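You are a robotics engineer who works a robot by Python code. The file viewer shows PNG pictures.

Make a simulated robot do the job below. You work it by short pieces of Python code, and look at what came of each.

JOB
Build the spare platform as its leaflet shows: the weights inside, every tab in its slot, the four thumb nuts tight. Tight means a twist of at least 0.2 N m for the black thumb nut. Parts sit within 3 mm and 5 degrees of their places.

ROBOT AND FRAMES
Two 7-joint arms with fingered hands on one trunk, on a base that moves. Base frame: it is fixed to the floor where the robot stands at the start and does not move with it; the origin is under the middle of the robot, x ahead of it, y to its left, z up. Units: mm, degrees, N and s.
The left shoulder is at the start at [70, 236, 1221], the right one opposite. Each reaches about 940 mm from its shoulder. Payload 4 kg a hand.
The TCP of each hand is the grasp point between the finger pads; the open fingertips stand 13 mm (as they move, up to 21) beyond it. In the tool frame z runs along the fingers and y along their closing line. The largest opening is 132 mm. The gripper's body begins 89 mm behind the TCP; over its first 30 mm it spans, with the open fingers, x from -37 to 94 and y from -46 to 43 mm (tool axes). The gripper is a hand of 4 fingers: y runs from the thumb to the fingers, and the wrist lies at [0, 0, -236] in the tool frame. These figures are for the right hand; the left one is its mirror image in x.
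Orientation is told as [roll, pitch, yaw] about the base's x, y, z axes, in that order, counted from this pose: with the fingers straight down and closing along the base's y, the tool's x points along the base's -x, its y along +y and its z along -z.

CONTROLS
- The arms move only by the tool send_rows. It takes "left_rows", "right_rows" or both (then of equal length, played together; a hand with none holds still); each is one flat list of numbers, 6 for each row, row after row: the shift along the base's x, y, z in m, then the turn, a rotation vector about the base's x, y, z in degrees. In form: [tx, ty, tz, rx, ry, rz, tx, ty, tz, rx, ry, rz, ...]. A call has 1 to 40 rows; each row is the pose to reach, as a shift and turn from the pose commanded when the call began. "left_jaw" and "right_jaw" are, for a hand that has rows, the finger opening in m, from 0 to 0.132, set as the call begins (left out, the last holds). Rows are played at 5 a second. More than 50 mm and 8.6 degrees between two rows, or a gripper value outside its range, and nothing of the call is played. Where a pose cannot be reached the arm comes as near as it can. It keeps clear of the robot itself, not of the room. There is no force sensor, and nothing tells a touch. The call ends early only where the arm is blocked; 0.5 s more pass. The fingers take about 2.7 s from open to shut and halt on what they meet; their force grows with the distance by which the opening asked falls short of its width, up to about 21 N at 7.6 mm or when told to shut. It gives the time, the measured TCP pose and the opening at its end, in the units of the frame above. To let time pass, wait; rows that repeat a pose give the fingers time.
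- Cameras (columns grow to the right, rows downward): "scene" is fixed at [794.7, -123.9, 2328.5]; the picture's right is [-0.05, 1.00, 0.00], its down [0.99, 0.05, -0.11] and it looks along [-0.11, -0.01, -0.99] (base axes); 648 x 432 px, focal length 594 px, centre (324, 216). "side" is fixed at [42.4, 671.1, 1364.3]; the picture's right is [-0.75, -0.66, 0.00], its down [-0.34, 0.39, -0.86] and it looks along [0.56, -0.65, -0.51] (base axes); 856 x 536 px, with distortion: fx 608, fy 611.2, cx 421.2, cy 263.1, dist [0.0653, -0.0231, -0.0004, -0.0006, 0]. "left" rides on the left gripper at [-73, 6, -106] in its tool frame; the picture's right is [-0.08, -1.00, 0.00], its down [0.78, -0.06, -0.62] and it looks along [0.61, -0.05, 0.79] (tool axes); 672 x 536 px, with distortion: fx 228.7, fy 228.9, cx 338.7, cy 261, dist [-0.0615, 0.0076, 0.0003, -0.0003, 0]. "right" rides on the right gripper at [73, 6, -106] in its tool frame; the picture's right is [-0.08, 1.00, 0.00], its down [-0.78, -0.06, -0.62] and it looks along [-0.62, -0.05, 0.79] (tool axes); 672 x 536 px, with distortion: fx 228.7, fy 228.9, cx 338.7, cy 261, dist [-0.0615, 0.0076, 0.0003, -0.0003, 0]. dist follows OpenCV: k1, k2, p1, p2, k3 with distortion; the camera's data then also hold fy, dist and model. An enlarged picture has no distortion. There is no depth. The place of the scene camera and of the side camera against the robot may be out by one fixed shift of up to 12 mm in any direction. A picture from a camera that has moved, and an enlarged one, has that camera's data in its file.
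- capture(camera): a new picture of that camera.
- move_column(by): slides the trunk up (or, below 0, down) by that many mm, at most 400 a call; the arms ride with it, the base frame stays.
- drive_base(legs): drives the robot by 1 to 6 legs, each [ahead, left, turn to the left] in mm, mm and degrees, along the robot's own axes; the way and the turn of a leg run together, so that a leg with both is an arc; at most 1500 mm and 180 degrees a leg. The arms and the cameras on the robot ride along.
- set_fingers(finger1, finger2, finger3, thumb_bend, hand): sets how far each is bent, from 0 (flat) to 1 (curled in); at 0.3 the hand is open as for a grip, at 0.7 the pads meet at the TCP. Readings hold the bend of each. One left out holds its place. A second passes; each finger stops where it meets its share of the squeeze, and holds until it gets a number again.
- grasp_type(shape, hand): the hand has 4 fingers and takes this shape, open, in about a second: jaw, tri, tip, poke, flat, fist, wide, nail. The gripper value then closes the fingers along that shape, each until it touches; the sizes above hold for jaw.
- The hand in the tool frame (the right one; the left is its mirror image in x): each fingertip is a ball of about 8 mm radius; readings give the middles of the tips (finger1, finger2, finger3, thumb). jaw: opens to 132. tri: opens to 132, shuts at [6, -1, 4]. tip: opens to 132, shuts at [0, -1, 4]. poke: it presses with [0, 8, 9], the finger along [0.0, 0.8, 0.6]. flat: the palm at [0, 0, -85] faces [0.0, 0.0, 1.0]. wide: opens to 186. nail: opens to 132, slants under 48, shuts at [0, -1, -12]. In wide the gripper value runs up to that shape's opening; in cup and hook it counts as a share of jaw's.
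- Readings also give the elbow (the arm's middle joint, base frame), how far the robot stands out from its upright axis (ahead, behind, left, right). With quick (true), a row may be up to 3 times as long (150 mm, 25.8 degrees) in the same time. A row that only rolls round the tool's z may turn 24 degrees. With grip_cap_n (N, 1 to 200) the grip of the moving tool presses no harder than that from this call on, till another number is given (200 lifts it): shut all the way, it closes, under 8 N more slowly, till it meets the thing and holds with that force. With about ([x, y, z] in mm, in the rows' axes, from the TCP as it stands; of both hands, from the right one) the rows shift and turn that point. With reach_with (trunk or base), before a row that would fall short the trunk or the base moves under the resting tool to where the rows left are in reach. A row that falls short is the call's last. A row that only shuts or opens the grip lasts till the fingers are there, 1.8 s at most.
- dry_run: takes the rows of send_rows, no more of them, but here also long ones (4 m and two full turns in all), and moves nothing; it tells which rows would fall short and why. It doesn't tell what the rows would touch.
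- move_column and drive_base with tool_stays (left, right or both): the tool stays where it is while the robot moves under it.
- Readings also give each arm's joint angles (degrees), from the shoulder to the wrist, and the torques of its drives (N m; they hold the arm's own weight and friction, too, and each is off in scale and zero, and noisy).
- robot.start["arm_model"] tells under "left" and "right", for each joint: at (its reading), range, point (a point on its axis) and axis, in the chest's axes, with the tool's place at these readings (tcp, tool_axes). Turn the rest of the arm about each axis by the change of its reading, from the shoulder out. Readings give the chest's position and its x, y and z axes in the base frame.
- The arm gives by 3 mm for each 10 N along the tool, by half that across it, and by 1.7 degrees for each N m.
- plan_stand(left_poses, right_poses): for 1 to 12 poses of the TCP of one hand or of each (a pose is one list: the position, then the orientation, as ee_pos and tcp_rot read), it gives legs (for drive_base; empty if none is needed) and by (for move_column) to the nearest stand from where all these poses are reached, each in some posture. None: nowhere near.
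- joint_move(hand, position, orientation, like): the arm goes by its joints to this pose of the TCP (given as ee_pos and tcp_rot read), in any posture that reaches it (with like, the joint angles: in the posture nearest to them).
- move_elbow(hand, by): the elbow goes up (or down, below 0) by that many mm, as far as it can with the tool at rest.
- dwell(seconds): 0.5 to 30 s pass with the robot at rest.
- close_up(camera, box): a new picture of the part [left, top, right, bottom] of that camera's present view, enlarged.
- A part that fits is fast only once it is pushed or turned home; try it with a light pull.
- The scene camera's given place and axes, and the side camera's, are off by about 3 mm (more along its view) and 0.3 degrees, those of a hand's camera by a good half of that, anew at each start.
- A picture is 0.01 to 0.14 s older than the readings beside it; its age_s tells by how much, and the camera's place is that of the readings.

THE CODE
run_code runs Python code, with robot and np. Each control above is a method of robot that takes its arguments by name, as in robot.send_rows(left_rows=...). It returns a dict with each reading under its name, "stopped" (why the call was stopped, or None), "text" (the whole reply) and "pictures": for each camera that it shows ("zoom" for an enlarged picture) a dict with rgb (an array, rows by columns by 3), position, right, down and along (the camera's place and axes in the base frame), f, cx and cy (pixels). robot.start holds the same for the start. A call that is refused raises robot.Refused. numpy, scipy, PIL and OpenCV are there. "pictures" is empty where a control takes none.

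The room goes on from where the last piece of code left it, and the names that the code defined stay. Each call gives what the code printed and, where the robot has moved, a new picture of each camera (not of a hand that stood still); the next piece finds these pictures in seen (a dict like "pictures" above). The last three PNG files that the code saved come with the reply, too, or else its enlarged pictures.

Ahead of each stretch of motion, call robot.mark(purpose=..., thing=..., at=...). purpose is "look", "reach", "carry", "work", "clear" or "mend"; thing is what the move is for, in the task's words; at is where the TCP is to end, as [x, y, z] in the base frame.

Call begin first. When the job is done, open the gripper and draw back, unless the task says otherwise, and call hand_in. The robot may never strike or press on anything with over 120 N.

Request:
begin()

```text
The code runs in /workdir/runs/start0.
time: 0.0
left_ee_pos: [401.6, 81.0, 1125.6]
left_tcp_rot: [0.1, 0.2, 0.0]
left_gripper_width: 131.8
left_shape: jaw
left_bend: [0.3, 0.3, 0.3, 0.3]
left_fingertips: [[-22.6, 74.0, 4.3], [-0.2, 74.3, 5.1], [22.1, 73.9, 4.8], [0.5, -75.3, 4.2]]
left_joint angles: [133.4, 26.6, -98.8, 119.0, -80.4, 39.1, -87.2]
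left_joint torques: [15.26, 1.76, 6.74, -4.19, -0.04, -0.05, 0.19]
left_elbow: [309.8, 363.5, 1439.6]
right_ee_pos: [464.2, -314.5, 1104.2]
right_tcp_rot: [0.0, 0.1, 0.1]
right_gripper_width: 132.0
right_shape: jaw
right_bend: [0.3, 0.3, 0.3, 0.3]
right_fingertips: [[22.4, 74.1, 3.8], [0.0, 73.4, 5.0], [-22.9, 74.0, 5.2], [0.1, -74.8, 4.2]]
right_joint angles: [-20.4, 141.0, 28.8, 115.0, -64.4, 40.5, 57.1]
right_joint torques: [17.62, 4.91, 5.88, -7.44, -0.01, -0.17, -0.03]
right_elbow: [190.6, -443.0, 1473.9]
trunk travel left (down, up): [-700.0, 240.0]
robot x, y, heading: [7.1, 1.4, 0.1]
stands out: [518.0, 288.0, 428.0, 527.0]
chest position: [3.4, -0.3, 1220.5]
chest axes: [[1.0, 0.0, -0.003], [0.0, 1.0, 0.0007], [0.003, -0.0007, 1.0]]
at 0 s; pictures: scene, right, left, side
```

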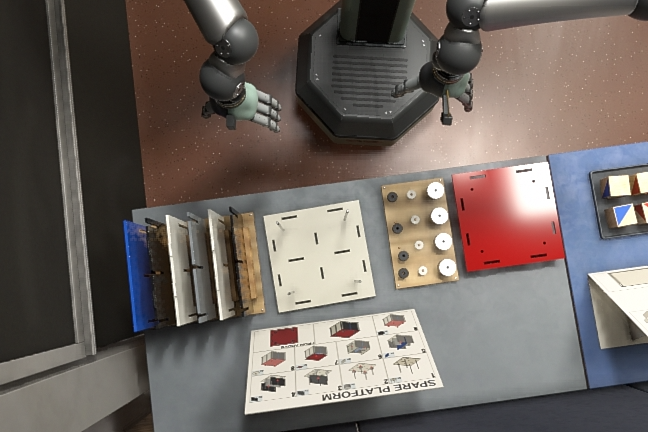

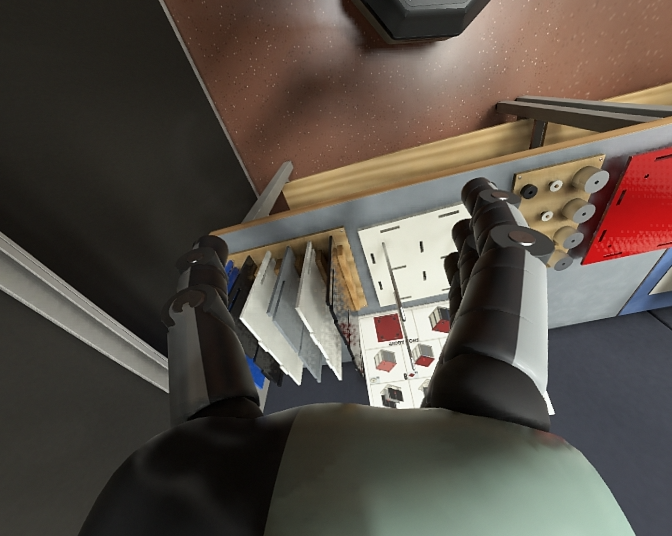

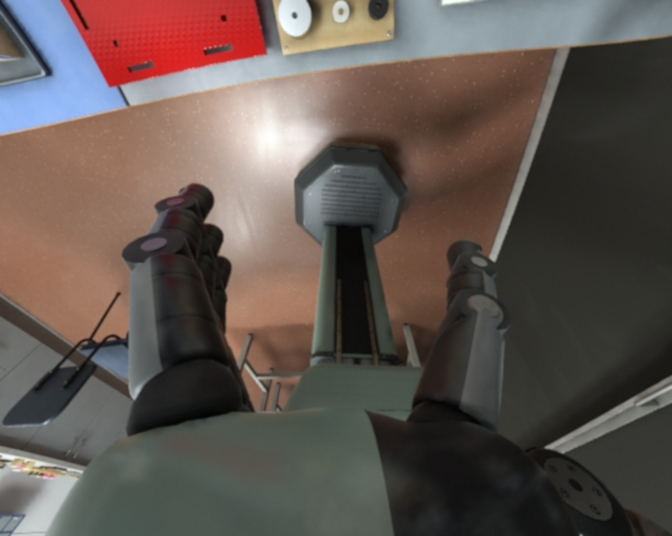

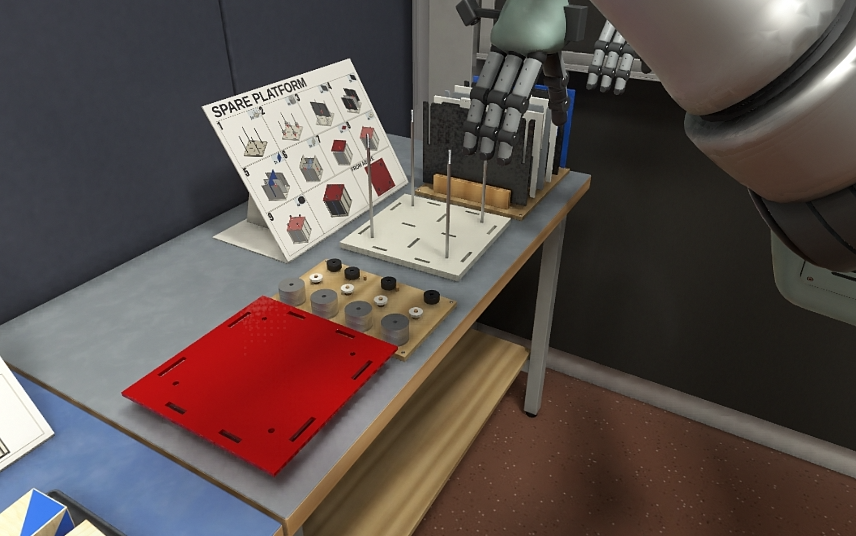

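```python
from PIL import Image
import cv2, json
def save(p,name,rot=0):
    im=Image.fromarray(np.asarray(p['rgb']).astype(np.uint8))
    if rot: im=im.rotate(rot,expand=True)
    im.save(name)
r=robot.close_up(camera='scene',box=[236,300,452,420]); print(r['text']); save(r['pictures']['zoom'],'a.png',180)
print({k:(v if k!='rgb' else v.shape) for k,v in r['pictures']['zoom'].items()})
r=robot.close_up(camera='side',box=[195,50,415,270]); save(r['pictures']['zoom'],'b.png')
print(robot.start.keys()); print(robot.start['arm_model'])
```

```text
3.00 times; it has an f, cx and cy of its own
{'position': array([ 794.7, -123.9, 2328.5]), 'right': array([-0.0541,  0.9985,  0.    ]), 'down': array([ 0.9927,  0.0538, -0.108 ]), 'along': array([-0.1078, -0.0058, -0.9942]), 'f': 1780.4, 'cx': 264.0, 'cy': -216.0, 'age_s': 0.097, 'rgb': (432, 648, 3)}
dict_keys(['stopped', 'text', 'time', 'left_ee_pos', 'left_tcp_rot', 'left_gripper_width', 'left_shape', 'left_bend', 'left_fingertips', 'left_joint angles', 'left_joint torques', 'left_elbow', 'right_ee_pos', 'right_tcp_rot', 'right_gripper_width', 'right_shape', 'right_bend', 'right_fingertips', 'right_joint angles', 'right_joint torques', 'right_elbow', 'trunk travel left (down, up)', 'robot x, y, heading', 'stands out', 'chest position', 'chest axes', 'pictures', 'arm_model'])
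{'left': {'at': [133.43, 26.59, -98.78, 119.04, -80.41, 39.08, -87.19], 'range': [[-66.0, 170.0], [-23.0, 147.0], [-147.0, 147.0], [2.0, 144.0], [-84.0, 84.0], [-115.0, 115.0], [-172.0, 172.0]], 'point': [[66.4, 163.1, 0.4], [66.4, 236.3, 0.3], [133.9, 283.0, 64.6], [304.7, 364.2, 220.6], [345.1, 85.7, 204.4], [394.8, 83.3, 143.7], [395.0, 83.2, 88.7]], 'axis': [[0.0, -1.0, 0.0007], [-0.6896, 0.0005, 0.7242], [-0.6476, -0.448, -0.6164], [0.632, 0.1361, -0.7629], [-0.7728, 0.0373, -0.6336], [0.0483, 0.9988, -0.0002], [-0.0042, 0.0004, 1.0]], 'slides': [False, False, False, False, False, False, False], 'tcp': [395.8, 83.2, -92.7], 'tool_axes': [[-1.0, -0.0007, -0.0042], [-0.0007, 1.0, -0.0004], [0.0042, -0.0004, -1.0]]}, 'right': {'at': [-20.44, 140.99, 28.76, 114.96, -64.38, 40.49, 57.12], 'range': [[-66.0, 170.0], [-23.0, 147.0], [-147.0, 147.0], [2.0, 144.0], [-84.0, 84.0], [-115.0, 115.0], [-172.0, 172.0]], 'point': [[66.4, -161.4, 0.6], [66.4, -234.7, 0.6], [94.5, -300.2, 76.6], [189.0, -441.5, 253.3], [412.7, -285.1, 182.5], [455.7, -312.8, 123.1], [456.0, -312.8, 68.1]], 'axis': [[0.0, -1.0, 0.0007], [-0.938, 0.0002, 0.3465], [0.2692, -0.629, 0.7293], [-0.2601, 0.6816, 0.6839], [0.6354, -0.4125, 0.6528], [0.543, 0.8397, 0.002], [0.0049, -0.0008, -1.0]], 'slides': [False, False, False, False, False, False, False], 'tcp': [456.9, -313.0, -113.3], 'tool_axes': [[-1.0, 0.0003, -0.0049], [0.0003, 1.0, -0.0008], [0.0049, -0.0008, -1.0]]}}
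at 0 s; pictures: a.png, b.png
```

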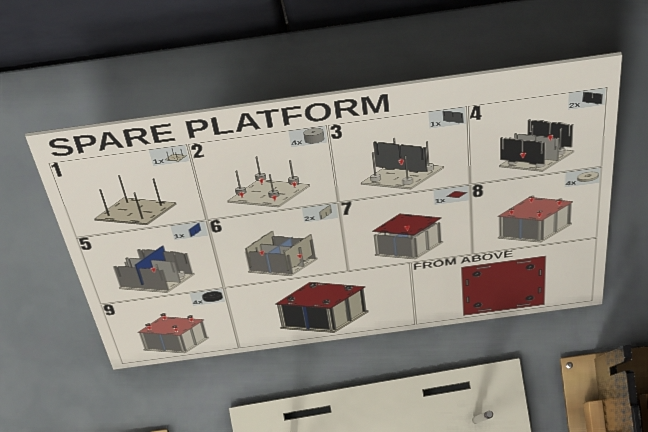

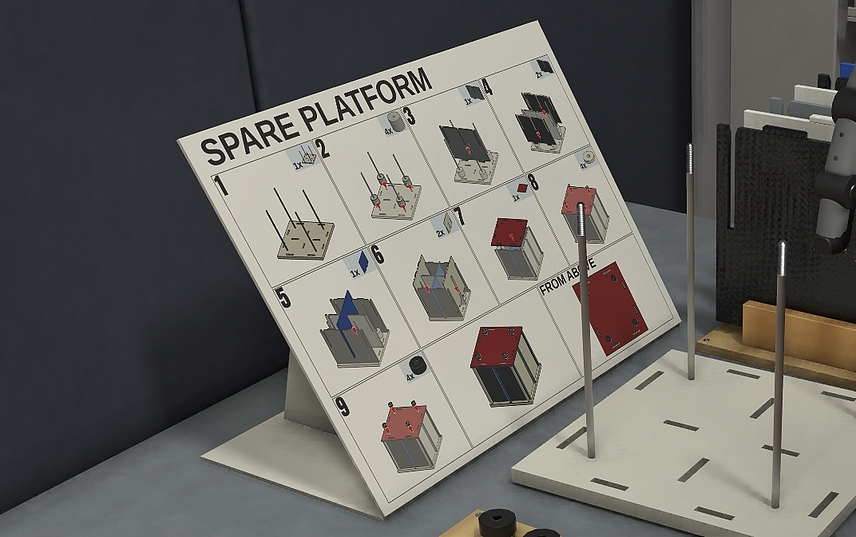

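```python
def zoom(cam,box,name=None,rot=0,scale=1):
    r=robot.close_up(camera=cam,box=[int(round(b)) for b in box]); p=r['pictures']['zoom']
    if name:
        im=Image.fromarray(np.asarray(p['rgb']).astype(np.uint8))
        if rot: im=im.rotate(rot,expand=True)
        if scale!=1: im=im.resize((int(im.width*scale),int(im.height*scale)),Image.LANCZOS)
        im.save(name)
    return p
zoom('scene',[340,335,448,407],'a.png',180,2)
zoom('scene',[245,345,353,417],'b.png',180,2)
zoom('scene',[290,305,420,375],'c.png',180,2)
```

```text
at 0 s; pictures: a.png, b.png, c.png
```

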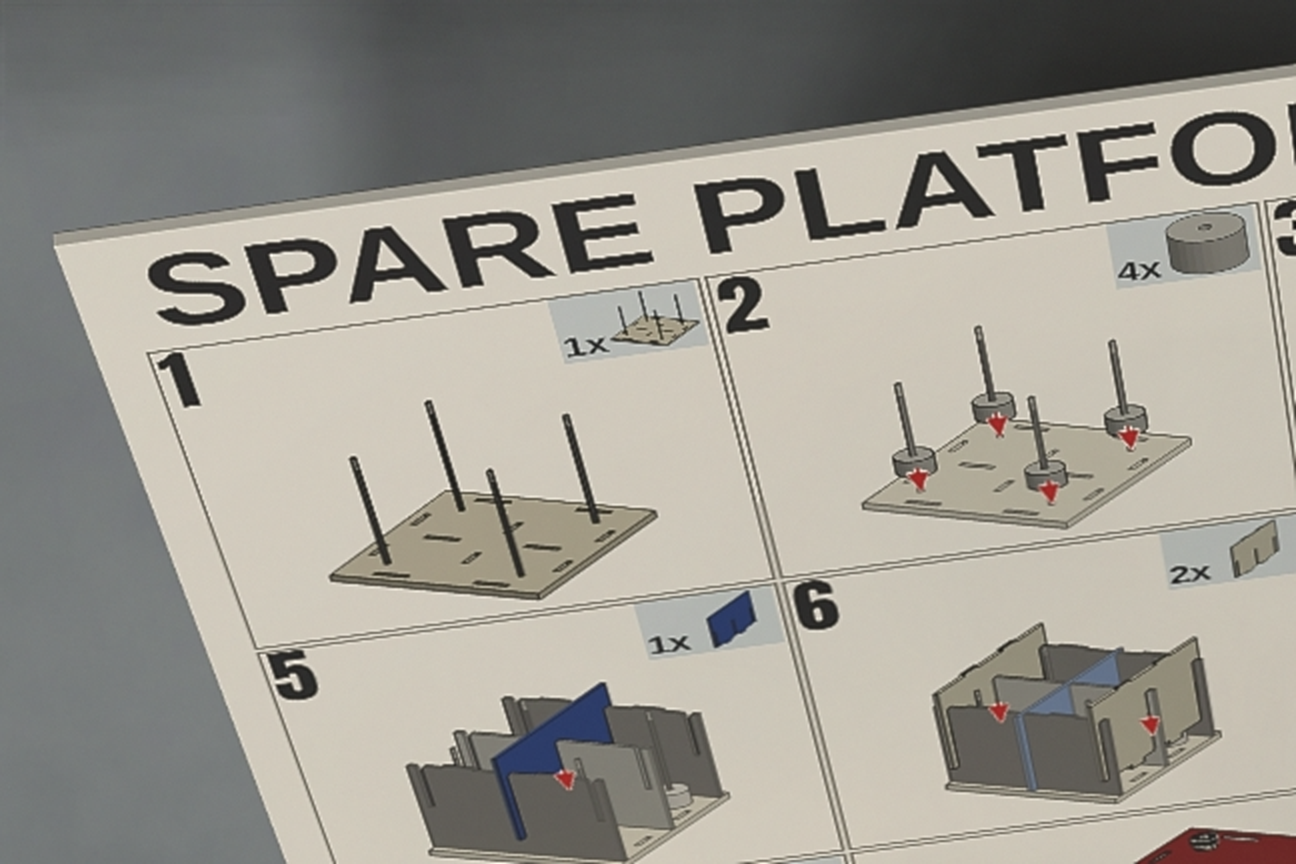

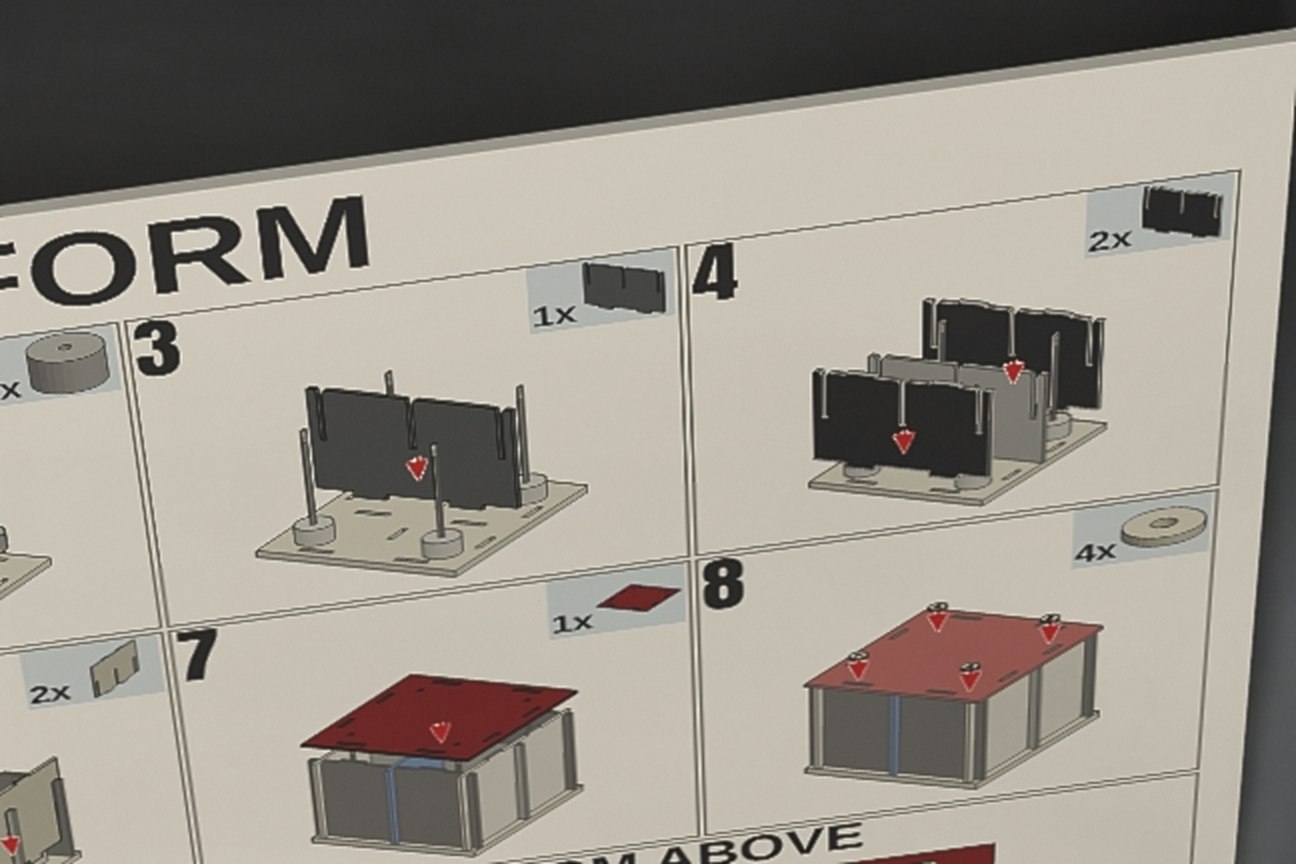

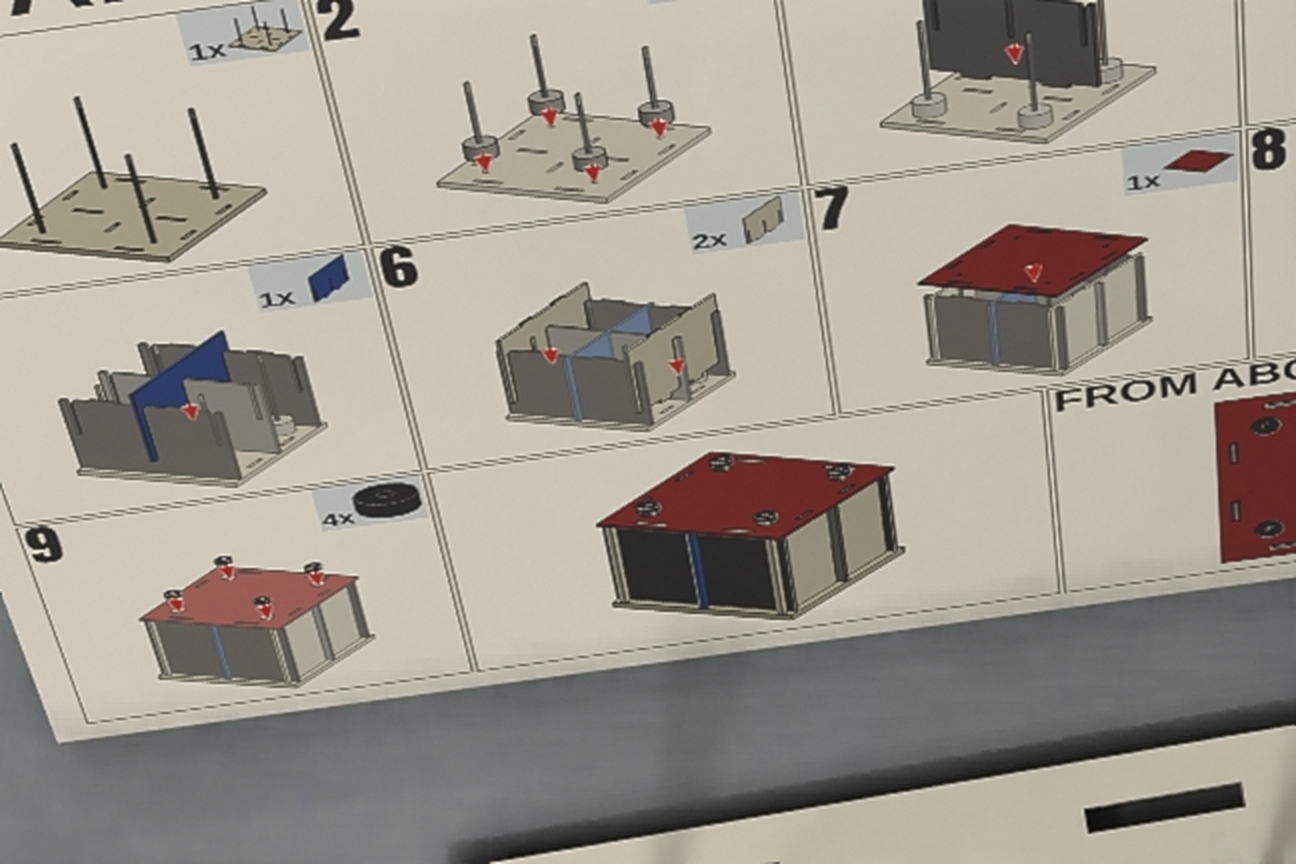

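```python
zoom('side',[215,90,335,170],'a.png',0,1.5)
zoom('side',[290,65,400,150],'b.png',0,1.5)
zoom('side',[245,130,385,215],'c.png',0,1.5)
```

```text
at 0 s; pictures: a.png, b.png, c.png
```

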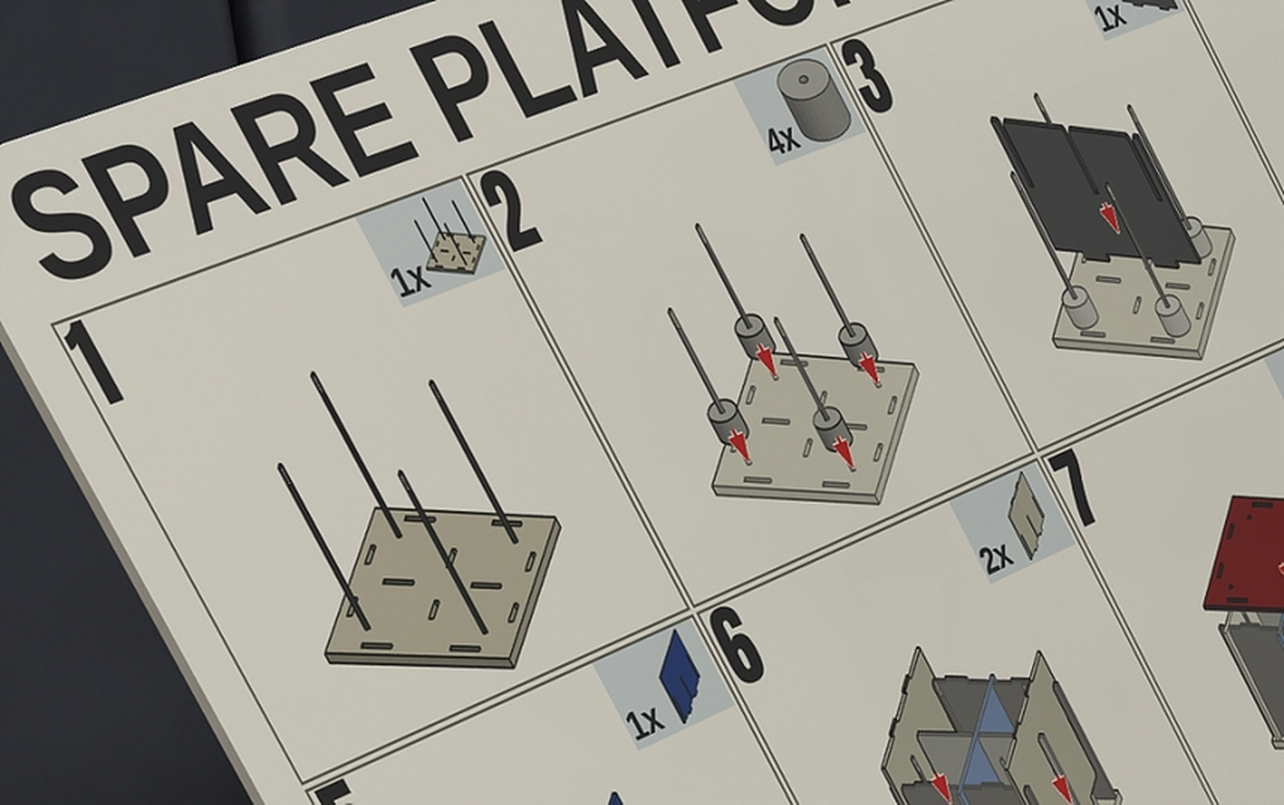

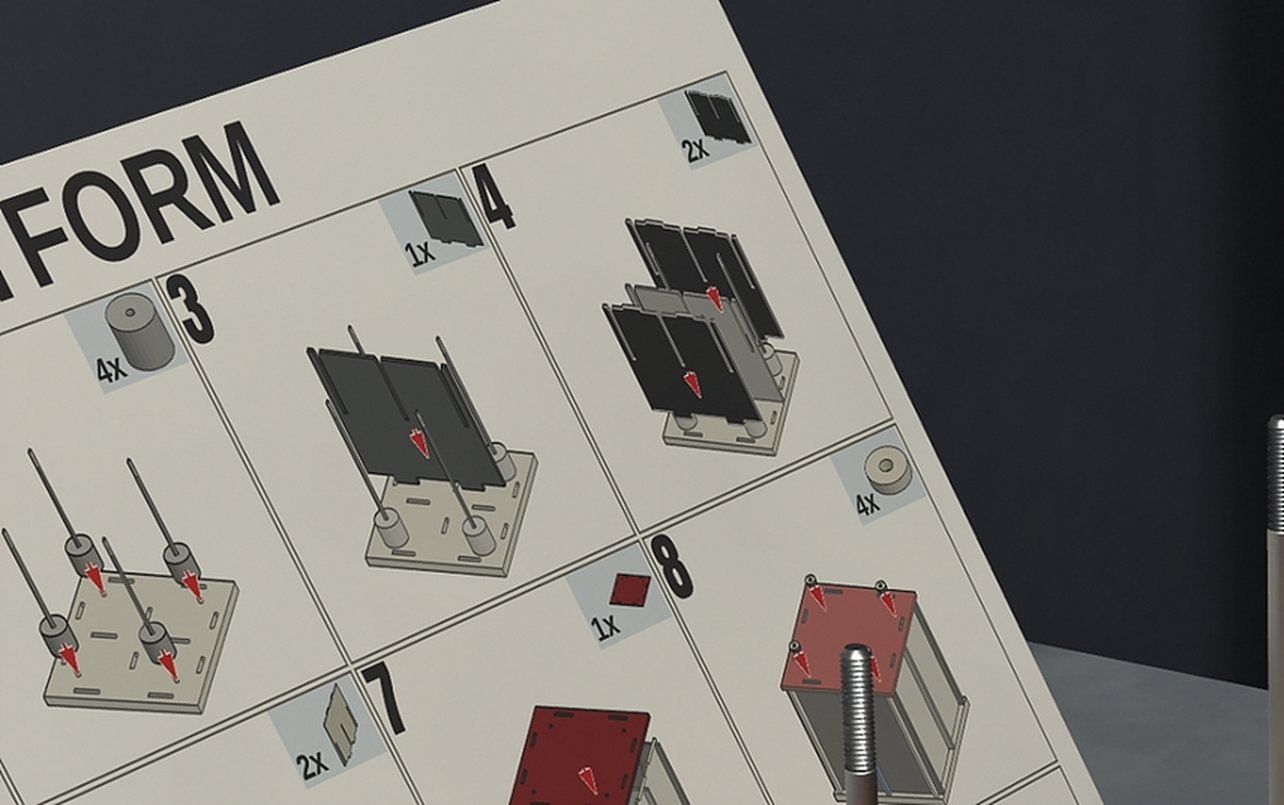

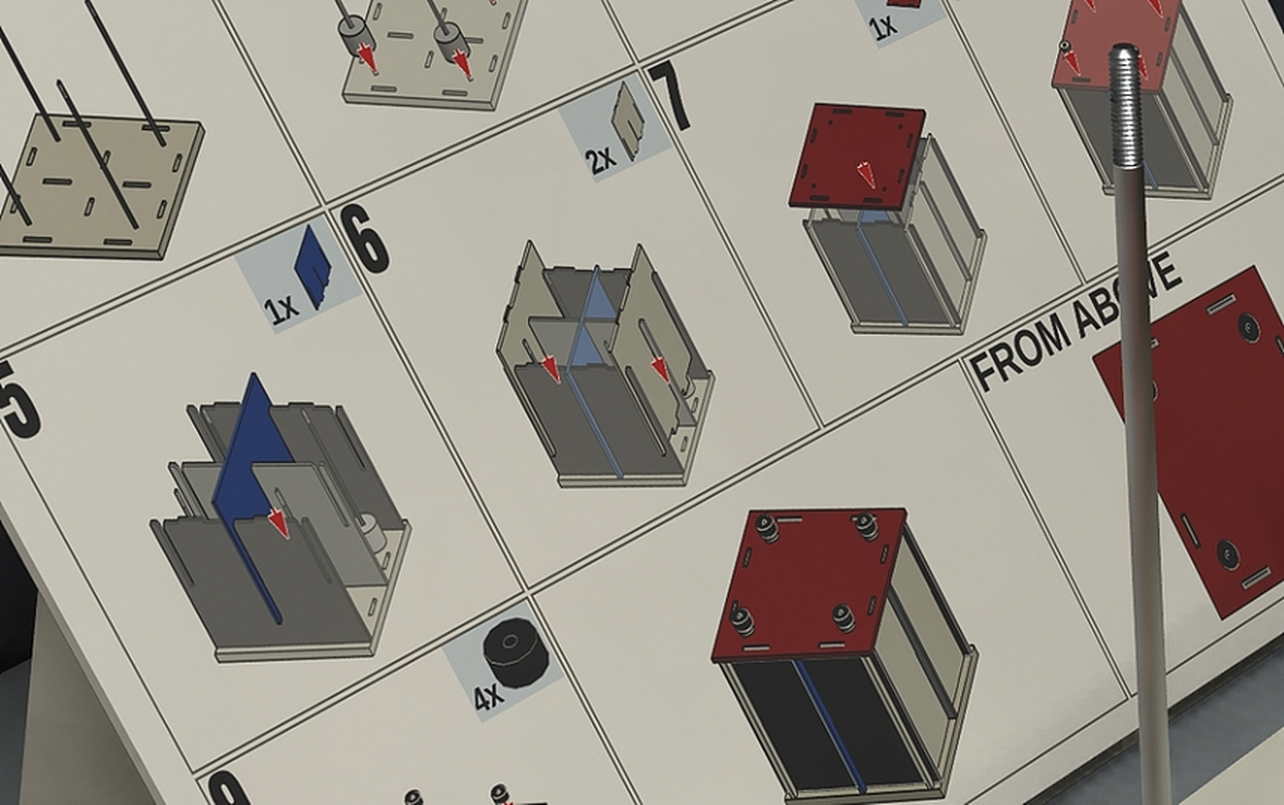

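```python
zoom('scene',[110,195,285,345],'a.png',0,2)
zoom('scene',[240,190,400,320],'b.png',0,2)
zoom('scene',[370,155,580,295],'c.png',0,2)
```

```text
at 0 s; pictures: a.png, b.png, c.png
```

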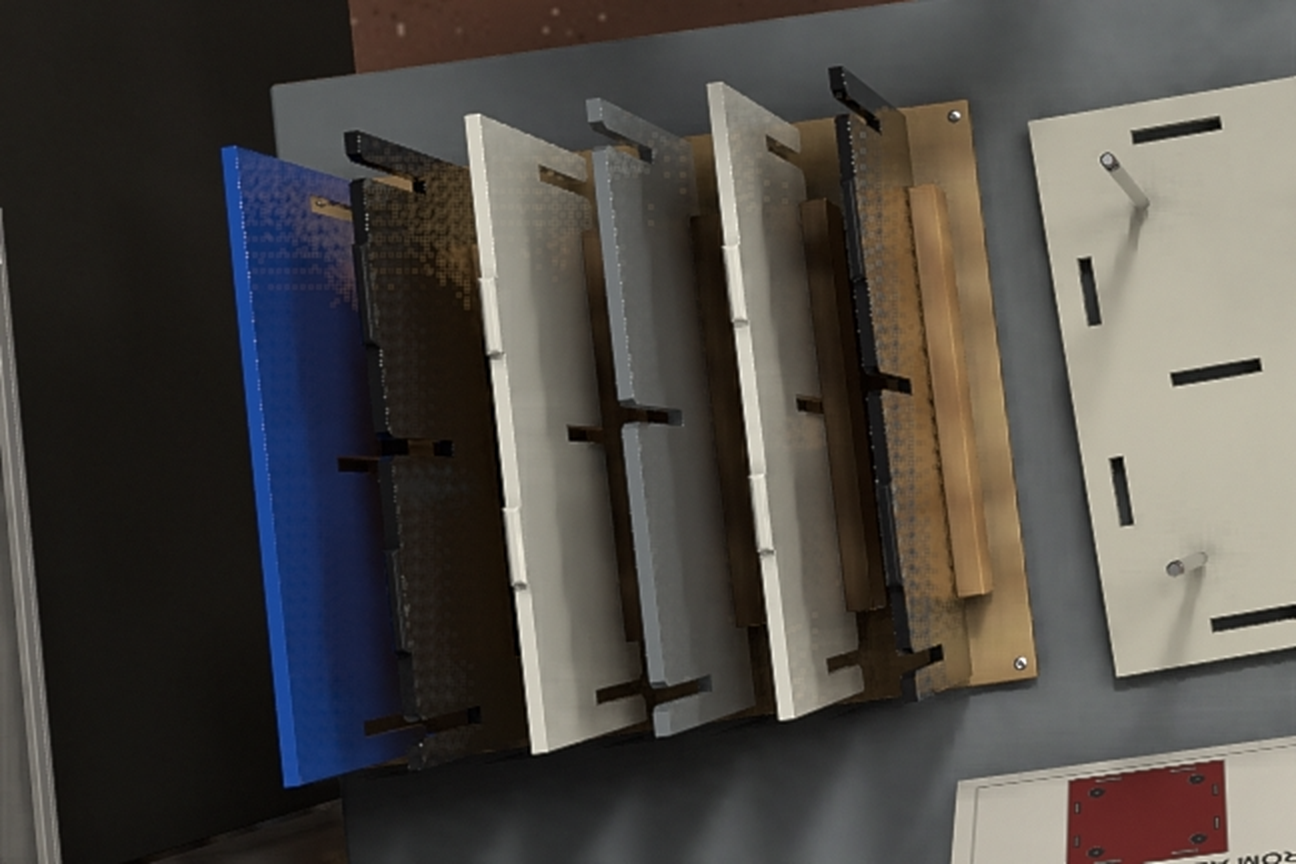

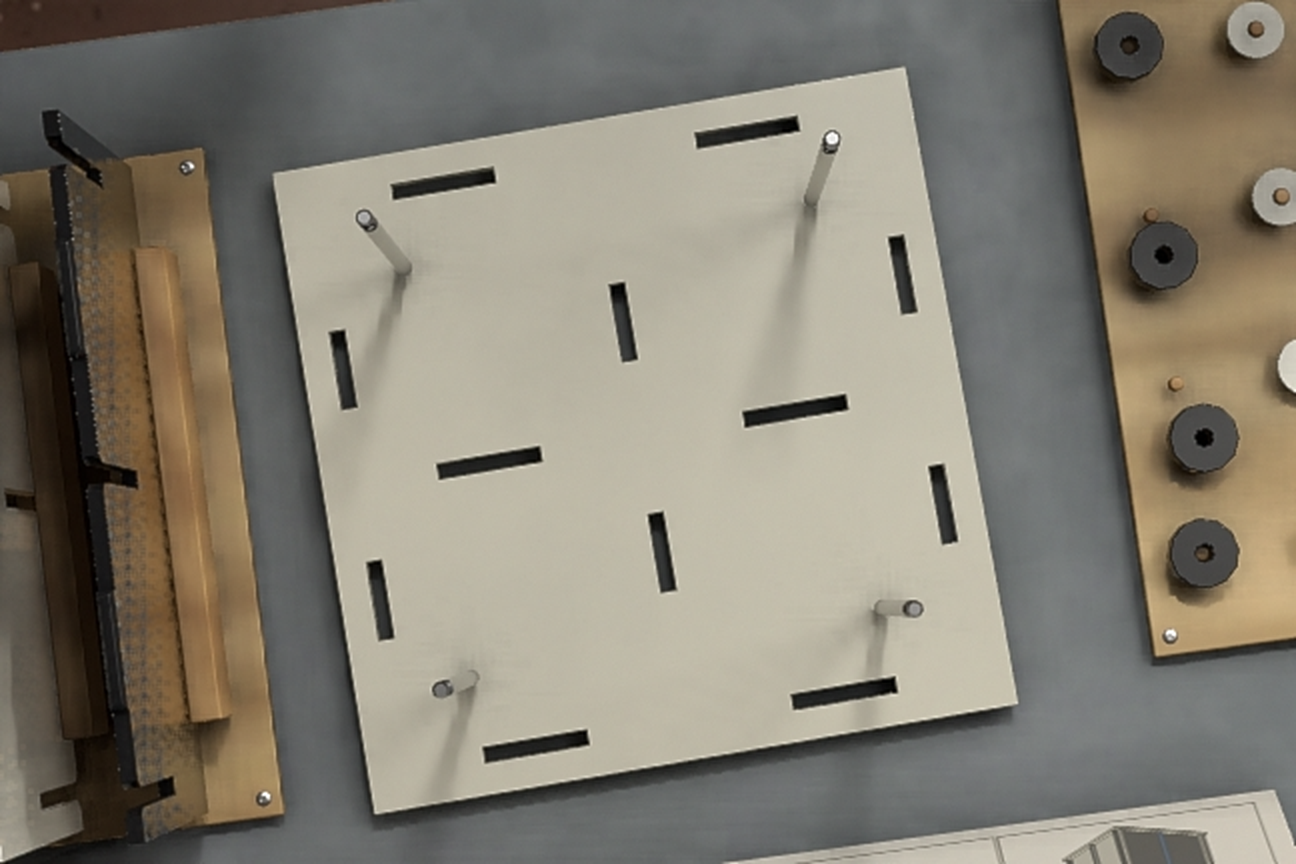

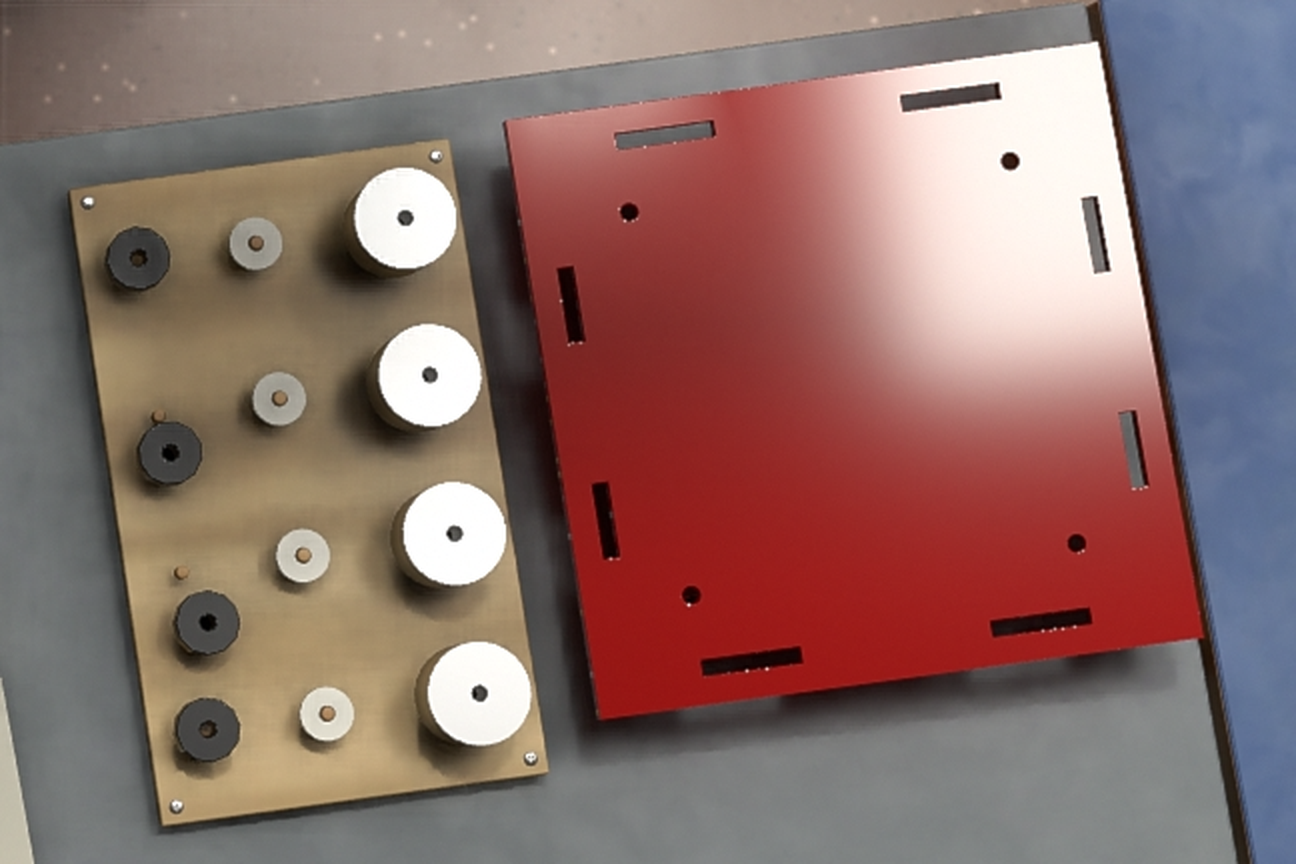

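```python
zoom('side',[400,70,600,230],'a.png',0,1.5)
zoom('side',[320,100,540,290],'b.png',0,1.5)
zoom('side',[260,245,470,375],'c.png',0,1.5)
```

```text
at 0 s; pictures: a.png, b.png, c.png
```

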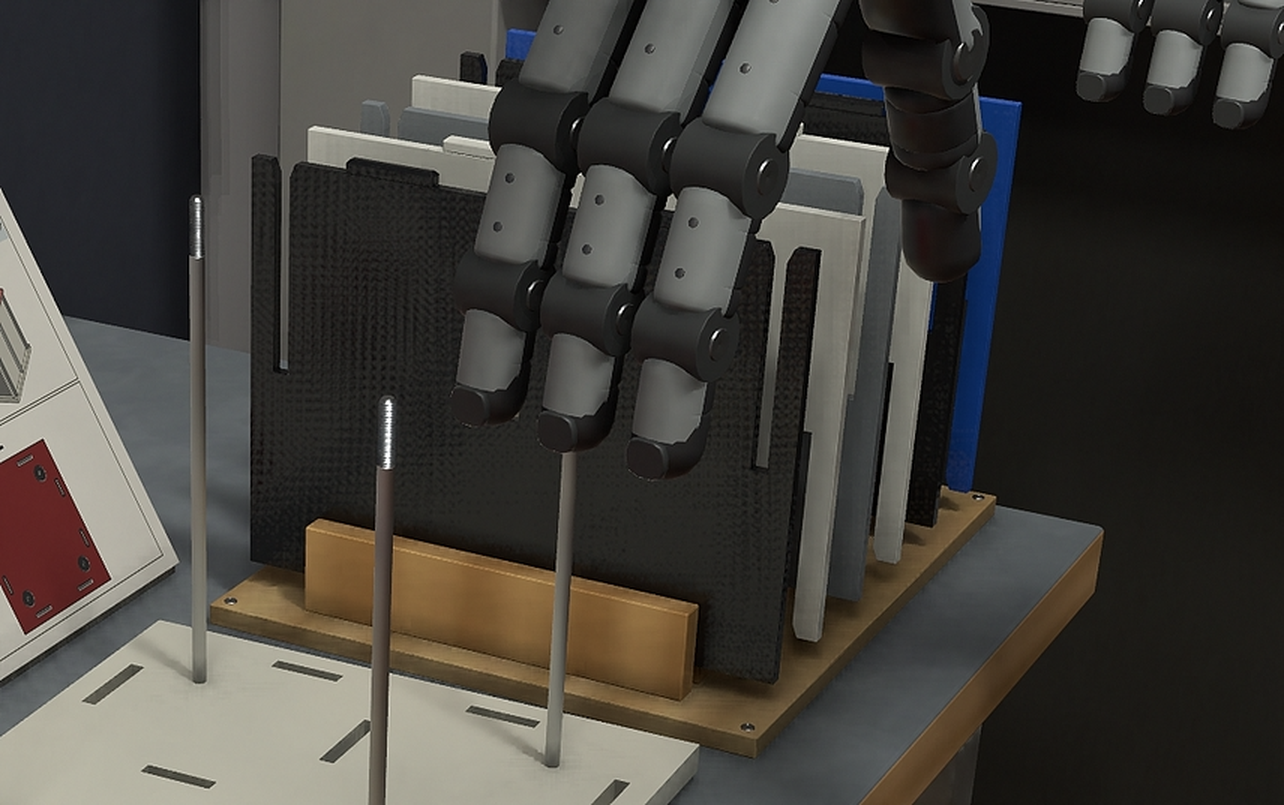

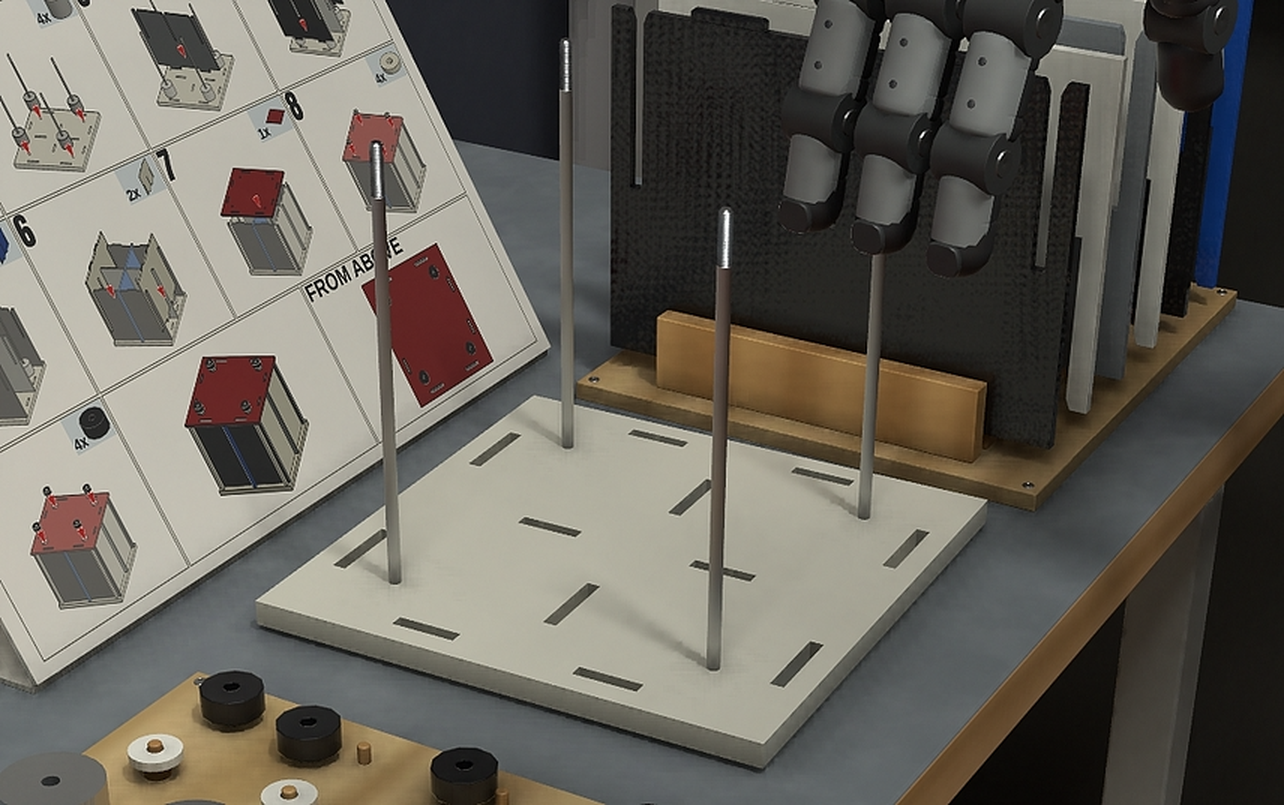

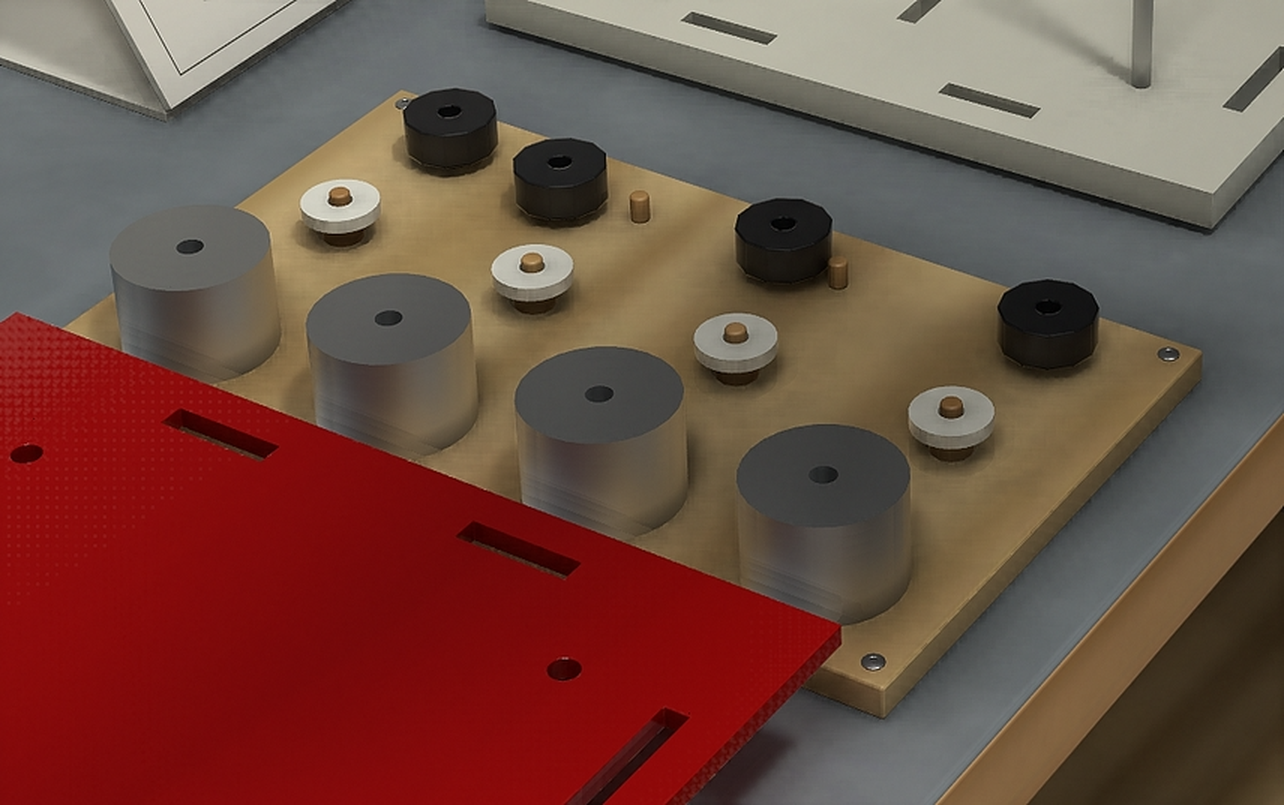

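```python
from scipy.spatial.transform import Rotation as Rot
from scipy.optimize import least_squares
from scipy import ndimage as ndi
np.set_printoptions(precision=2,suppress=True,linewidth=160)
for c in ['scene','side','left','right']:
    p=robot.start['pictures'][c]; print(c,{k:(np.round(v,5).tolist() if k not in('rgb','model') else '') for k,v in p.items()})
p=zoom('side',[340,180,483,269]); print({k:(v if k!='rgb' else v.shape) for k,v in p.items()})
p=zoom('side',[340,180,400,220]); print({k:(v if k!='rgb' else v.shape) for k,v in p.items()})
p=zoom('right',[340,180,452,269]); print({k:(v if k!='rgb' else v.shape) for k,v in p.items()})
zoom('right',[200,180,480,400],'a.png',0,1.5)
zoom('left',[20,0,420,130],'b.png',0,1.5)
zoom('side',[110,280,410,490],'c.png',0,1.5)
```

```text
scene {'position': [794.7, -123.9, 2328.5], 'right': [-0.0541, 0.9985, 0.0], 'down': [0.9927, 0.0538, -0.108], 'along': [-0.1078, -0.0058, -0.9942], 'f': 593.5, 'cx': 324.0, 'cy': 216.0, 'age_s': 0.097, 'rgb': ''}
side {'position': [42.4, 671.1, 1364.3], 'right': [-0.7524, -0.6587, 0.0], 'down': [-0.3386, 0.3868, -0.8577], 'along': [0.565, -0.6454, -0.5141], 'f': 608.0, 'cx': 421.2, 'cy': 263.1, 'fy': 611.2, 'dist': [0.0653, -0.0231, -0.0004, -0.0006, 0.0], 'model': '', 'age_s': 0.096, 'rgb': ''}
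left {'position': [476.9, 88.3, 1229.0], 'right': [0.0775, -0.997, -0.001], 'down': [-0.7844, -0.0616, 0.6171], 'along': [-0.6153, -0.0471, -0.7869], 'f': 228.7, 'cx': 338.7, 'cy': 261.0, 'fy': 228.9, 'dist': [-0.0615, 0.0076, 0.0003, -0.0003, 0.0], 'model': '', 'age_s': 0.09, 'rgb': ''}
right {'position': [390.0, -307.0, 1209.5], 'right': [0.0788, 0.9969, -0.0004], 'down': [0.7849, -0.0618, 0.6166], 'along': [0.6147, -0.0488, -0.7873], 'f': 228.7, 'cx': 338.7, 'cy': 261.0, 'fy': 228.9, 'dist': [-0.0615, 0.0076, 0.0003, -0.0003, 0.0], 'model': '', 'age_s': 0.093, 'rgb': ''}
{'position': array([  42.4,  671.1, 1364.3]), 'right': array([-0.75, -0.66,  0.  ]), 'down': array([-0.34,  0.39, -0.86]), 'along': array([ 0.56, -0.65, -0.51]), 'f': 3642.4, 'cx': 485.7, 'cy': 497.8, 'age_s': 0.096, 'rgb': (537, 856, 3)}
{'position': array([  42.4,  671.1, 1364.3]), 'right': array([-0.75, -0.66,  0.  ]), 'down': array([-0.34,  0.39, -0.86]), 'along': array([ 0.56, -0.65, -0.51]), 'f': 8209.7, 'cx': 1117.7, 'cy': 1114.5, 'age_s': 0.096, 'rgb': (537, 856, 3)}
{'position': array([ 390. , -307. , 1209.5]), 'right': array([ 0.08,  1.  , -0.  ]), 'down': array([ 0.78, -0.06,  0.62]), 'along': array([ 0.61, -0.05, -0.79]), 'f': 1339.4, 'cx': -7.8, 'cy': 487.7, 'age_s': 0.093, 'rgb': (538, 672, 3)}
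at 0 s; pictures: a.png, b.png, c.png
```

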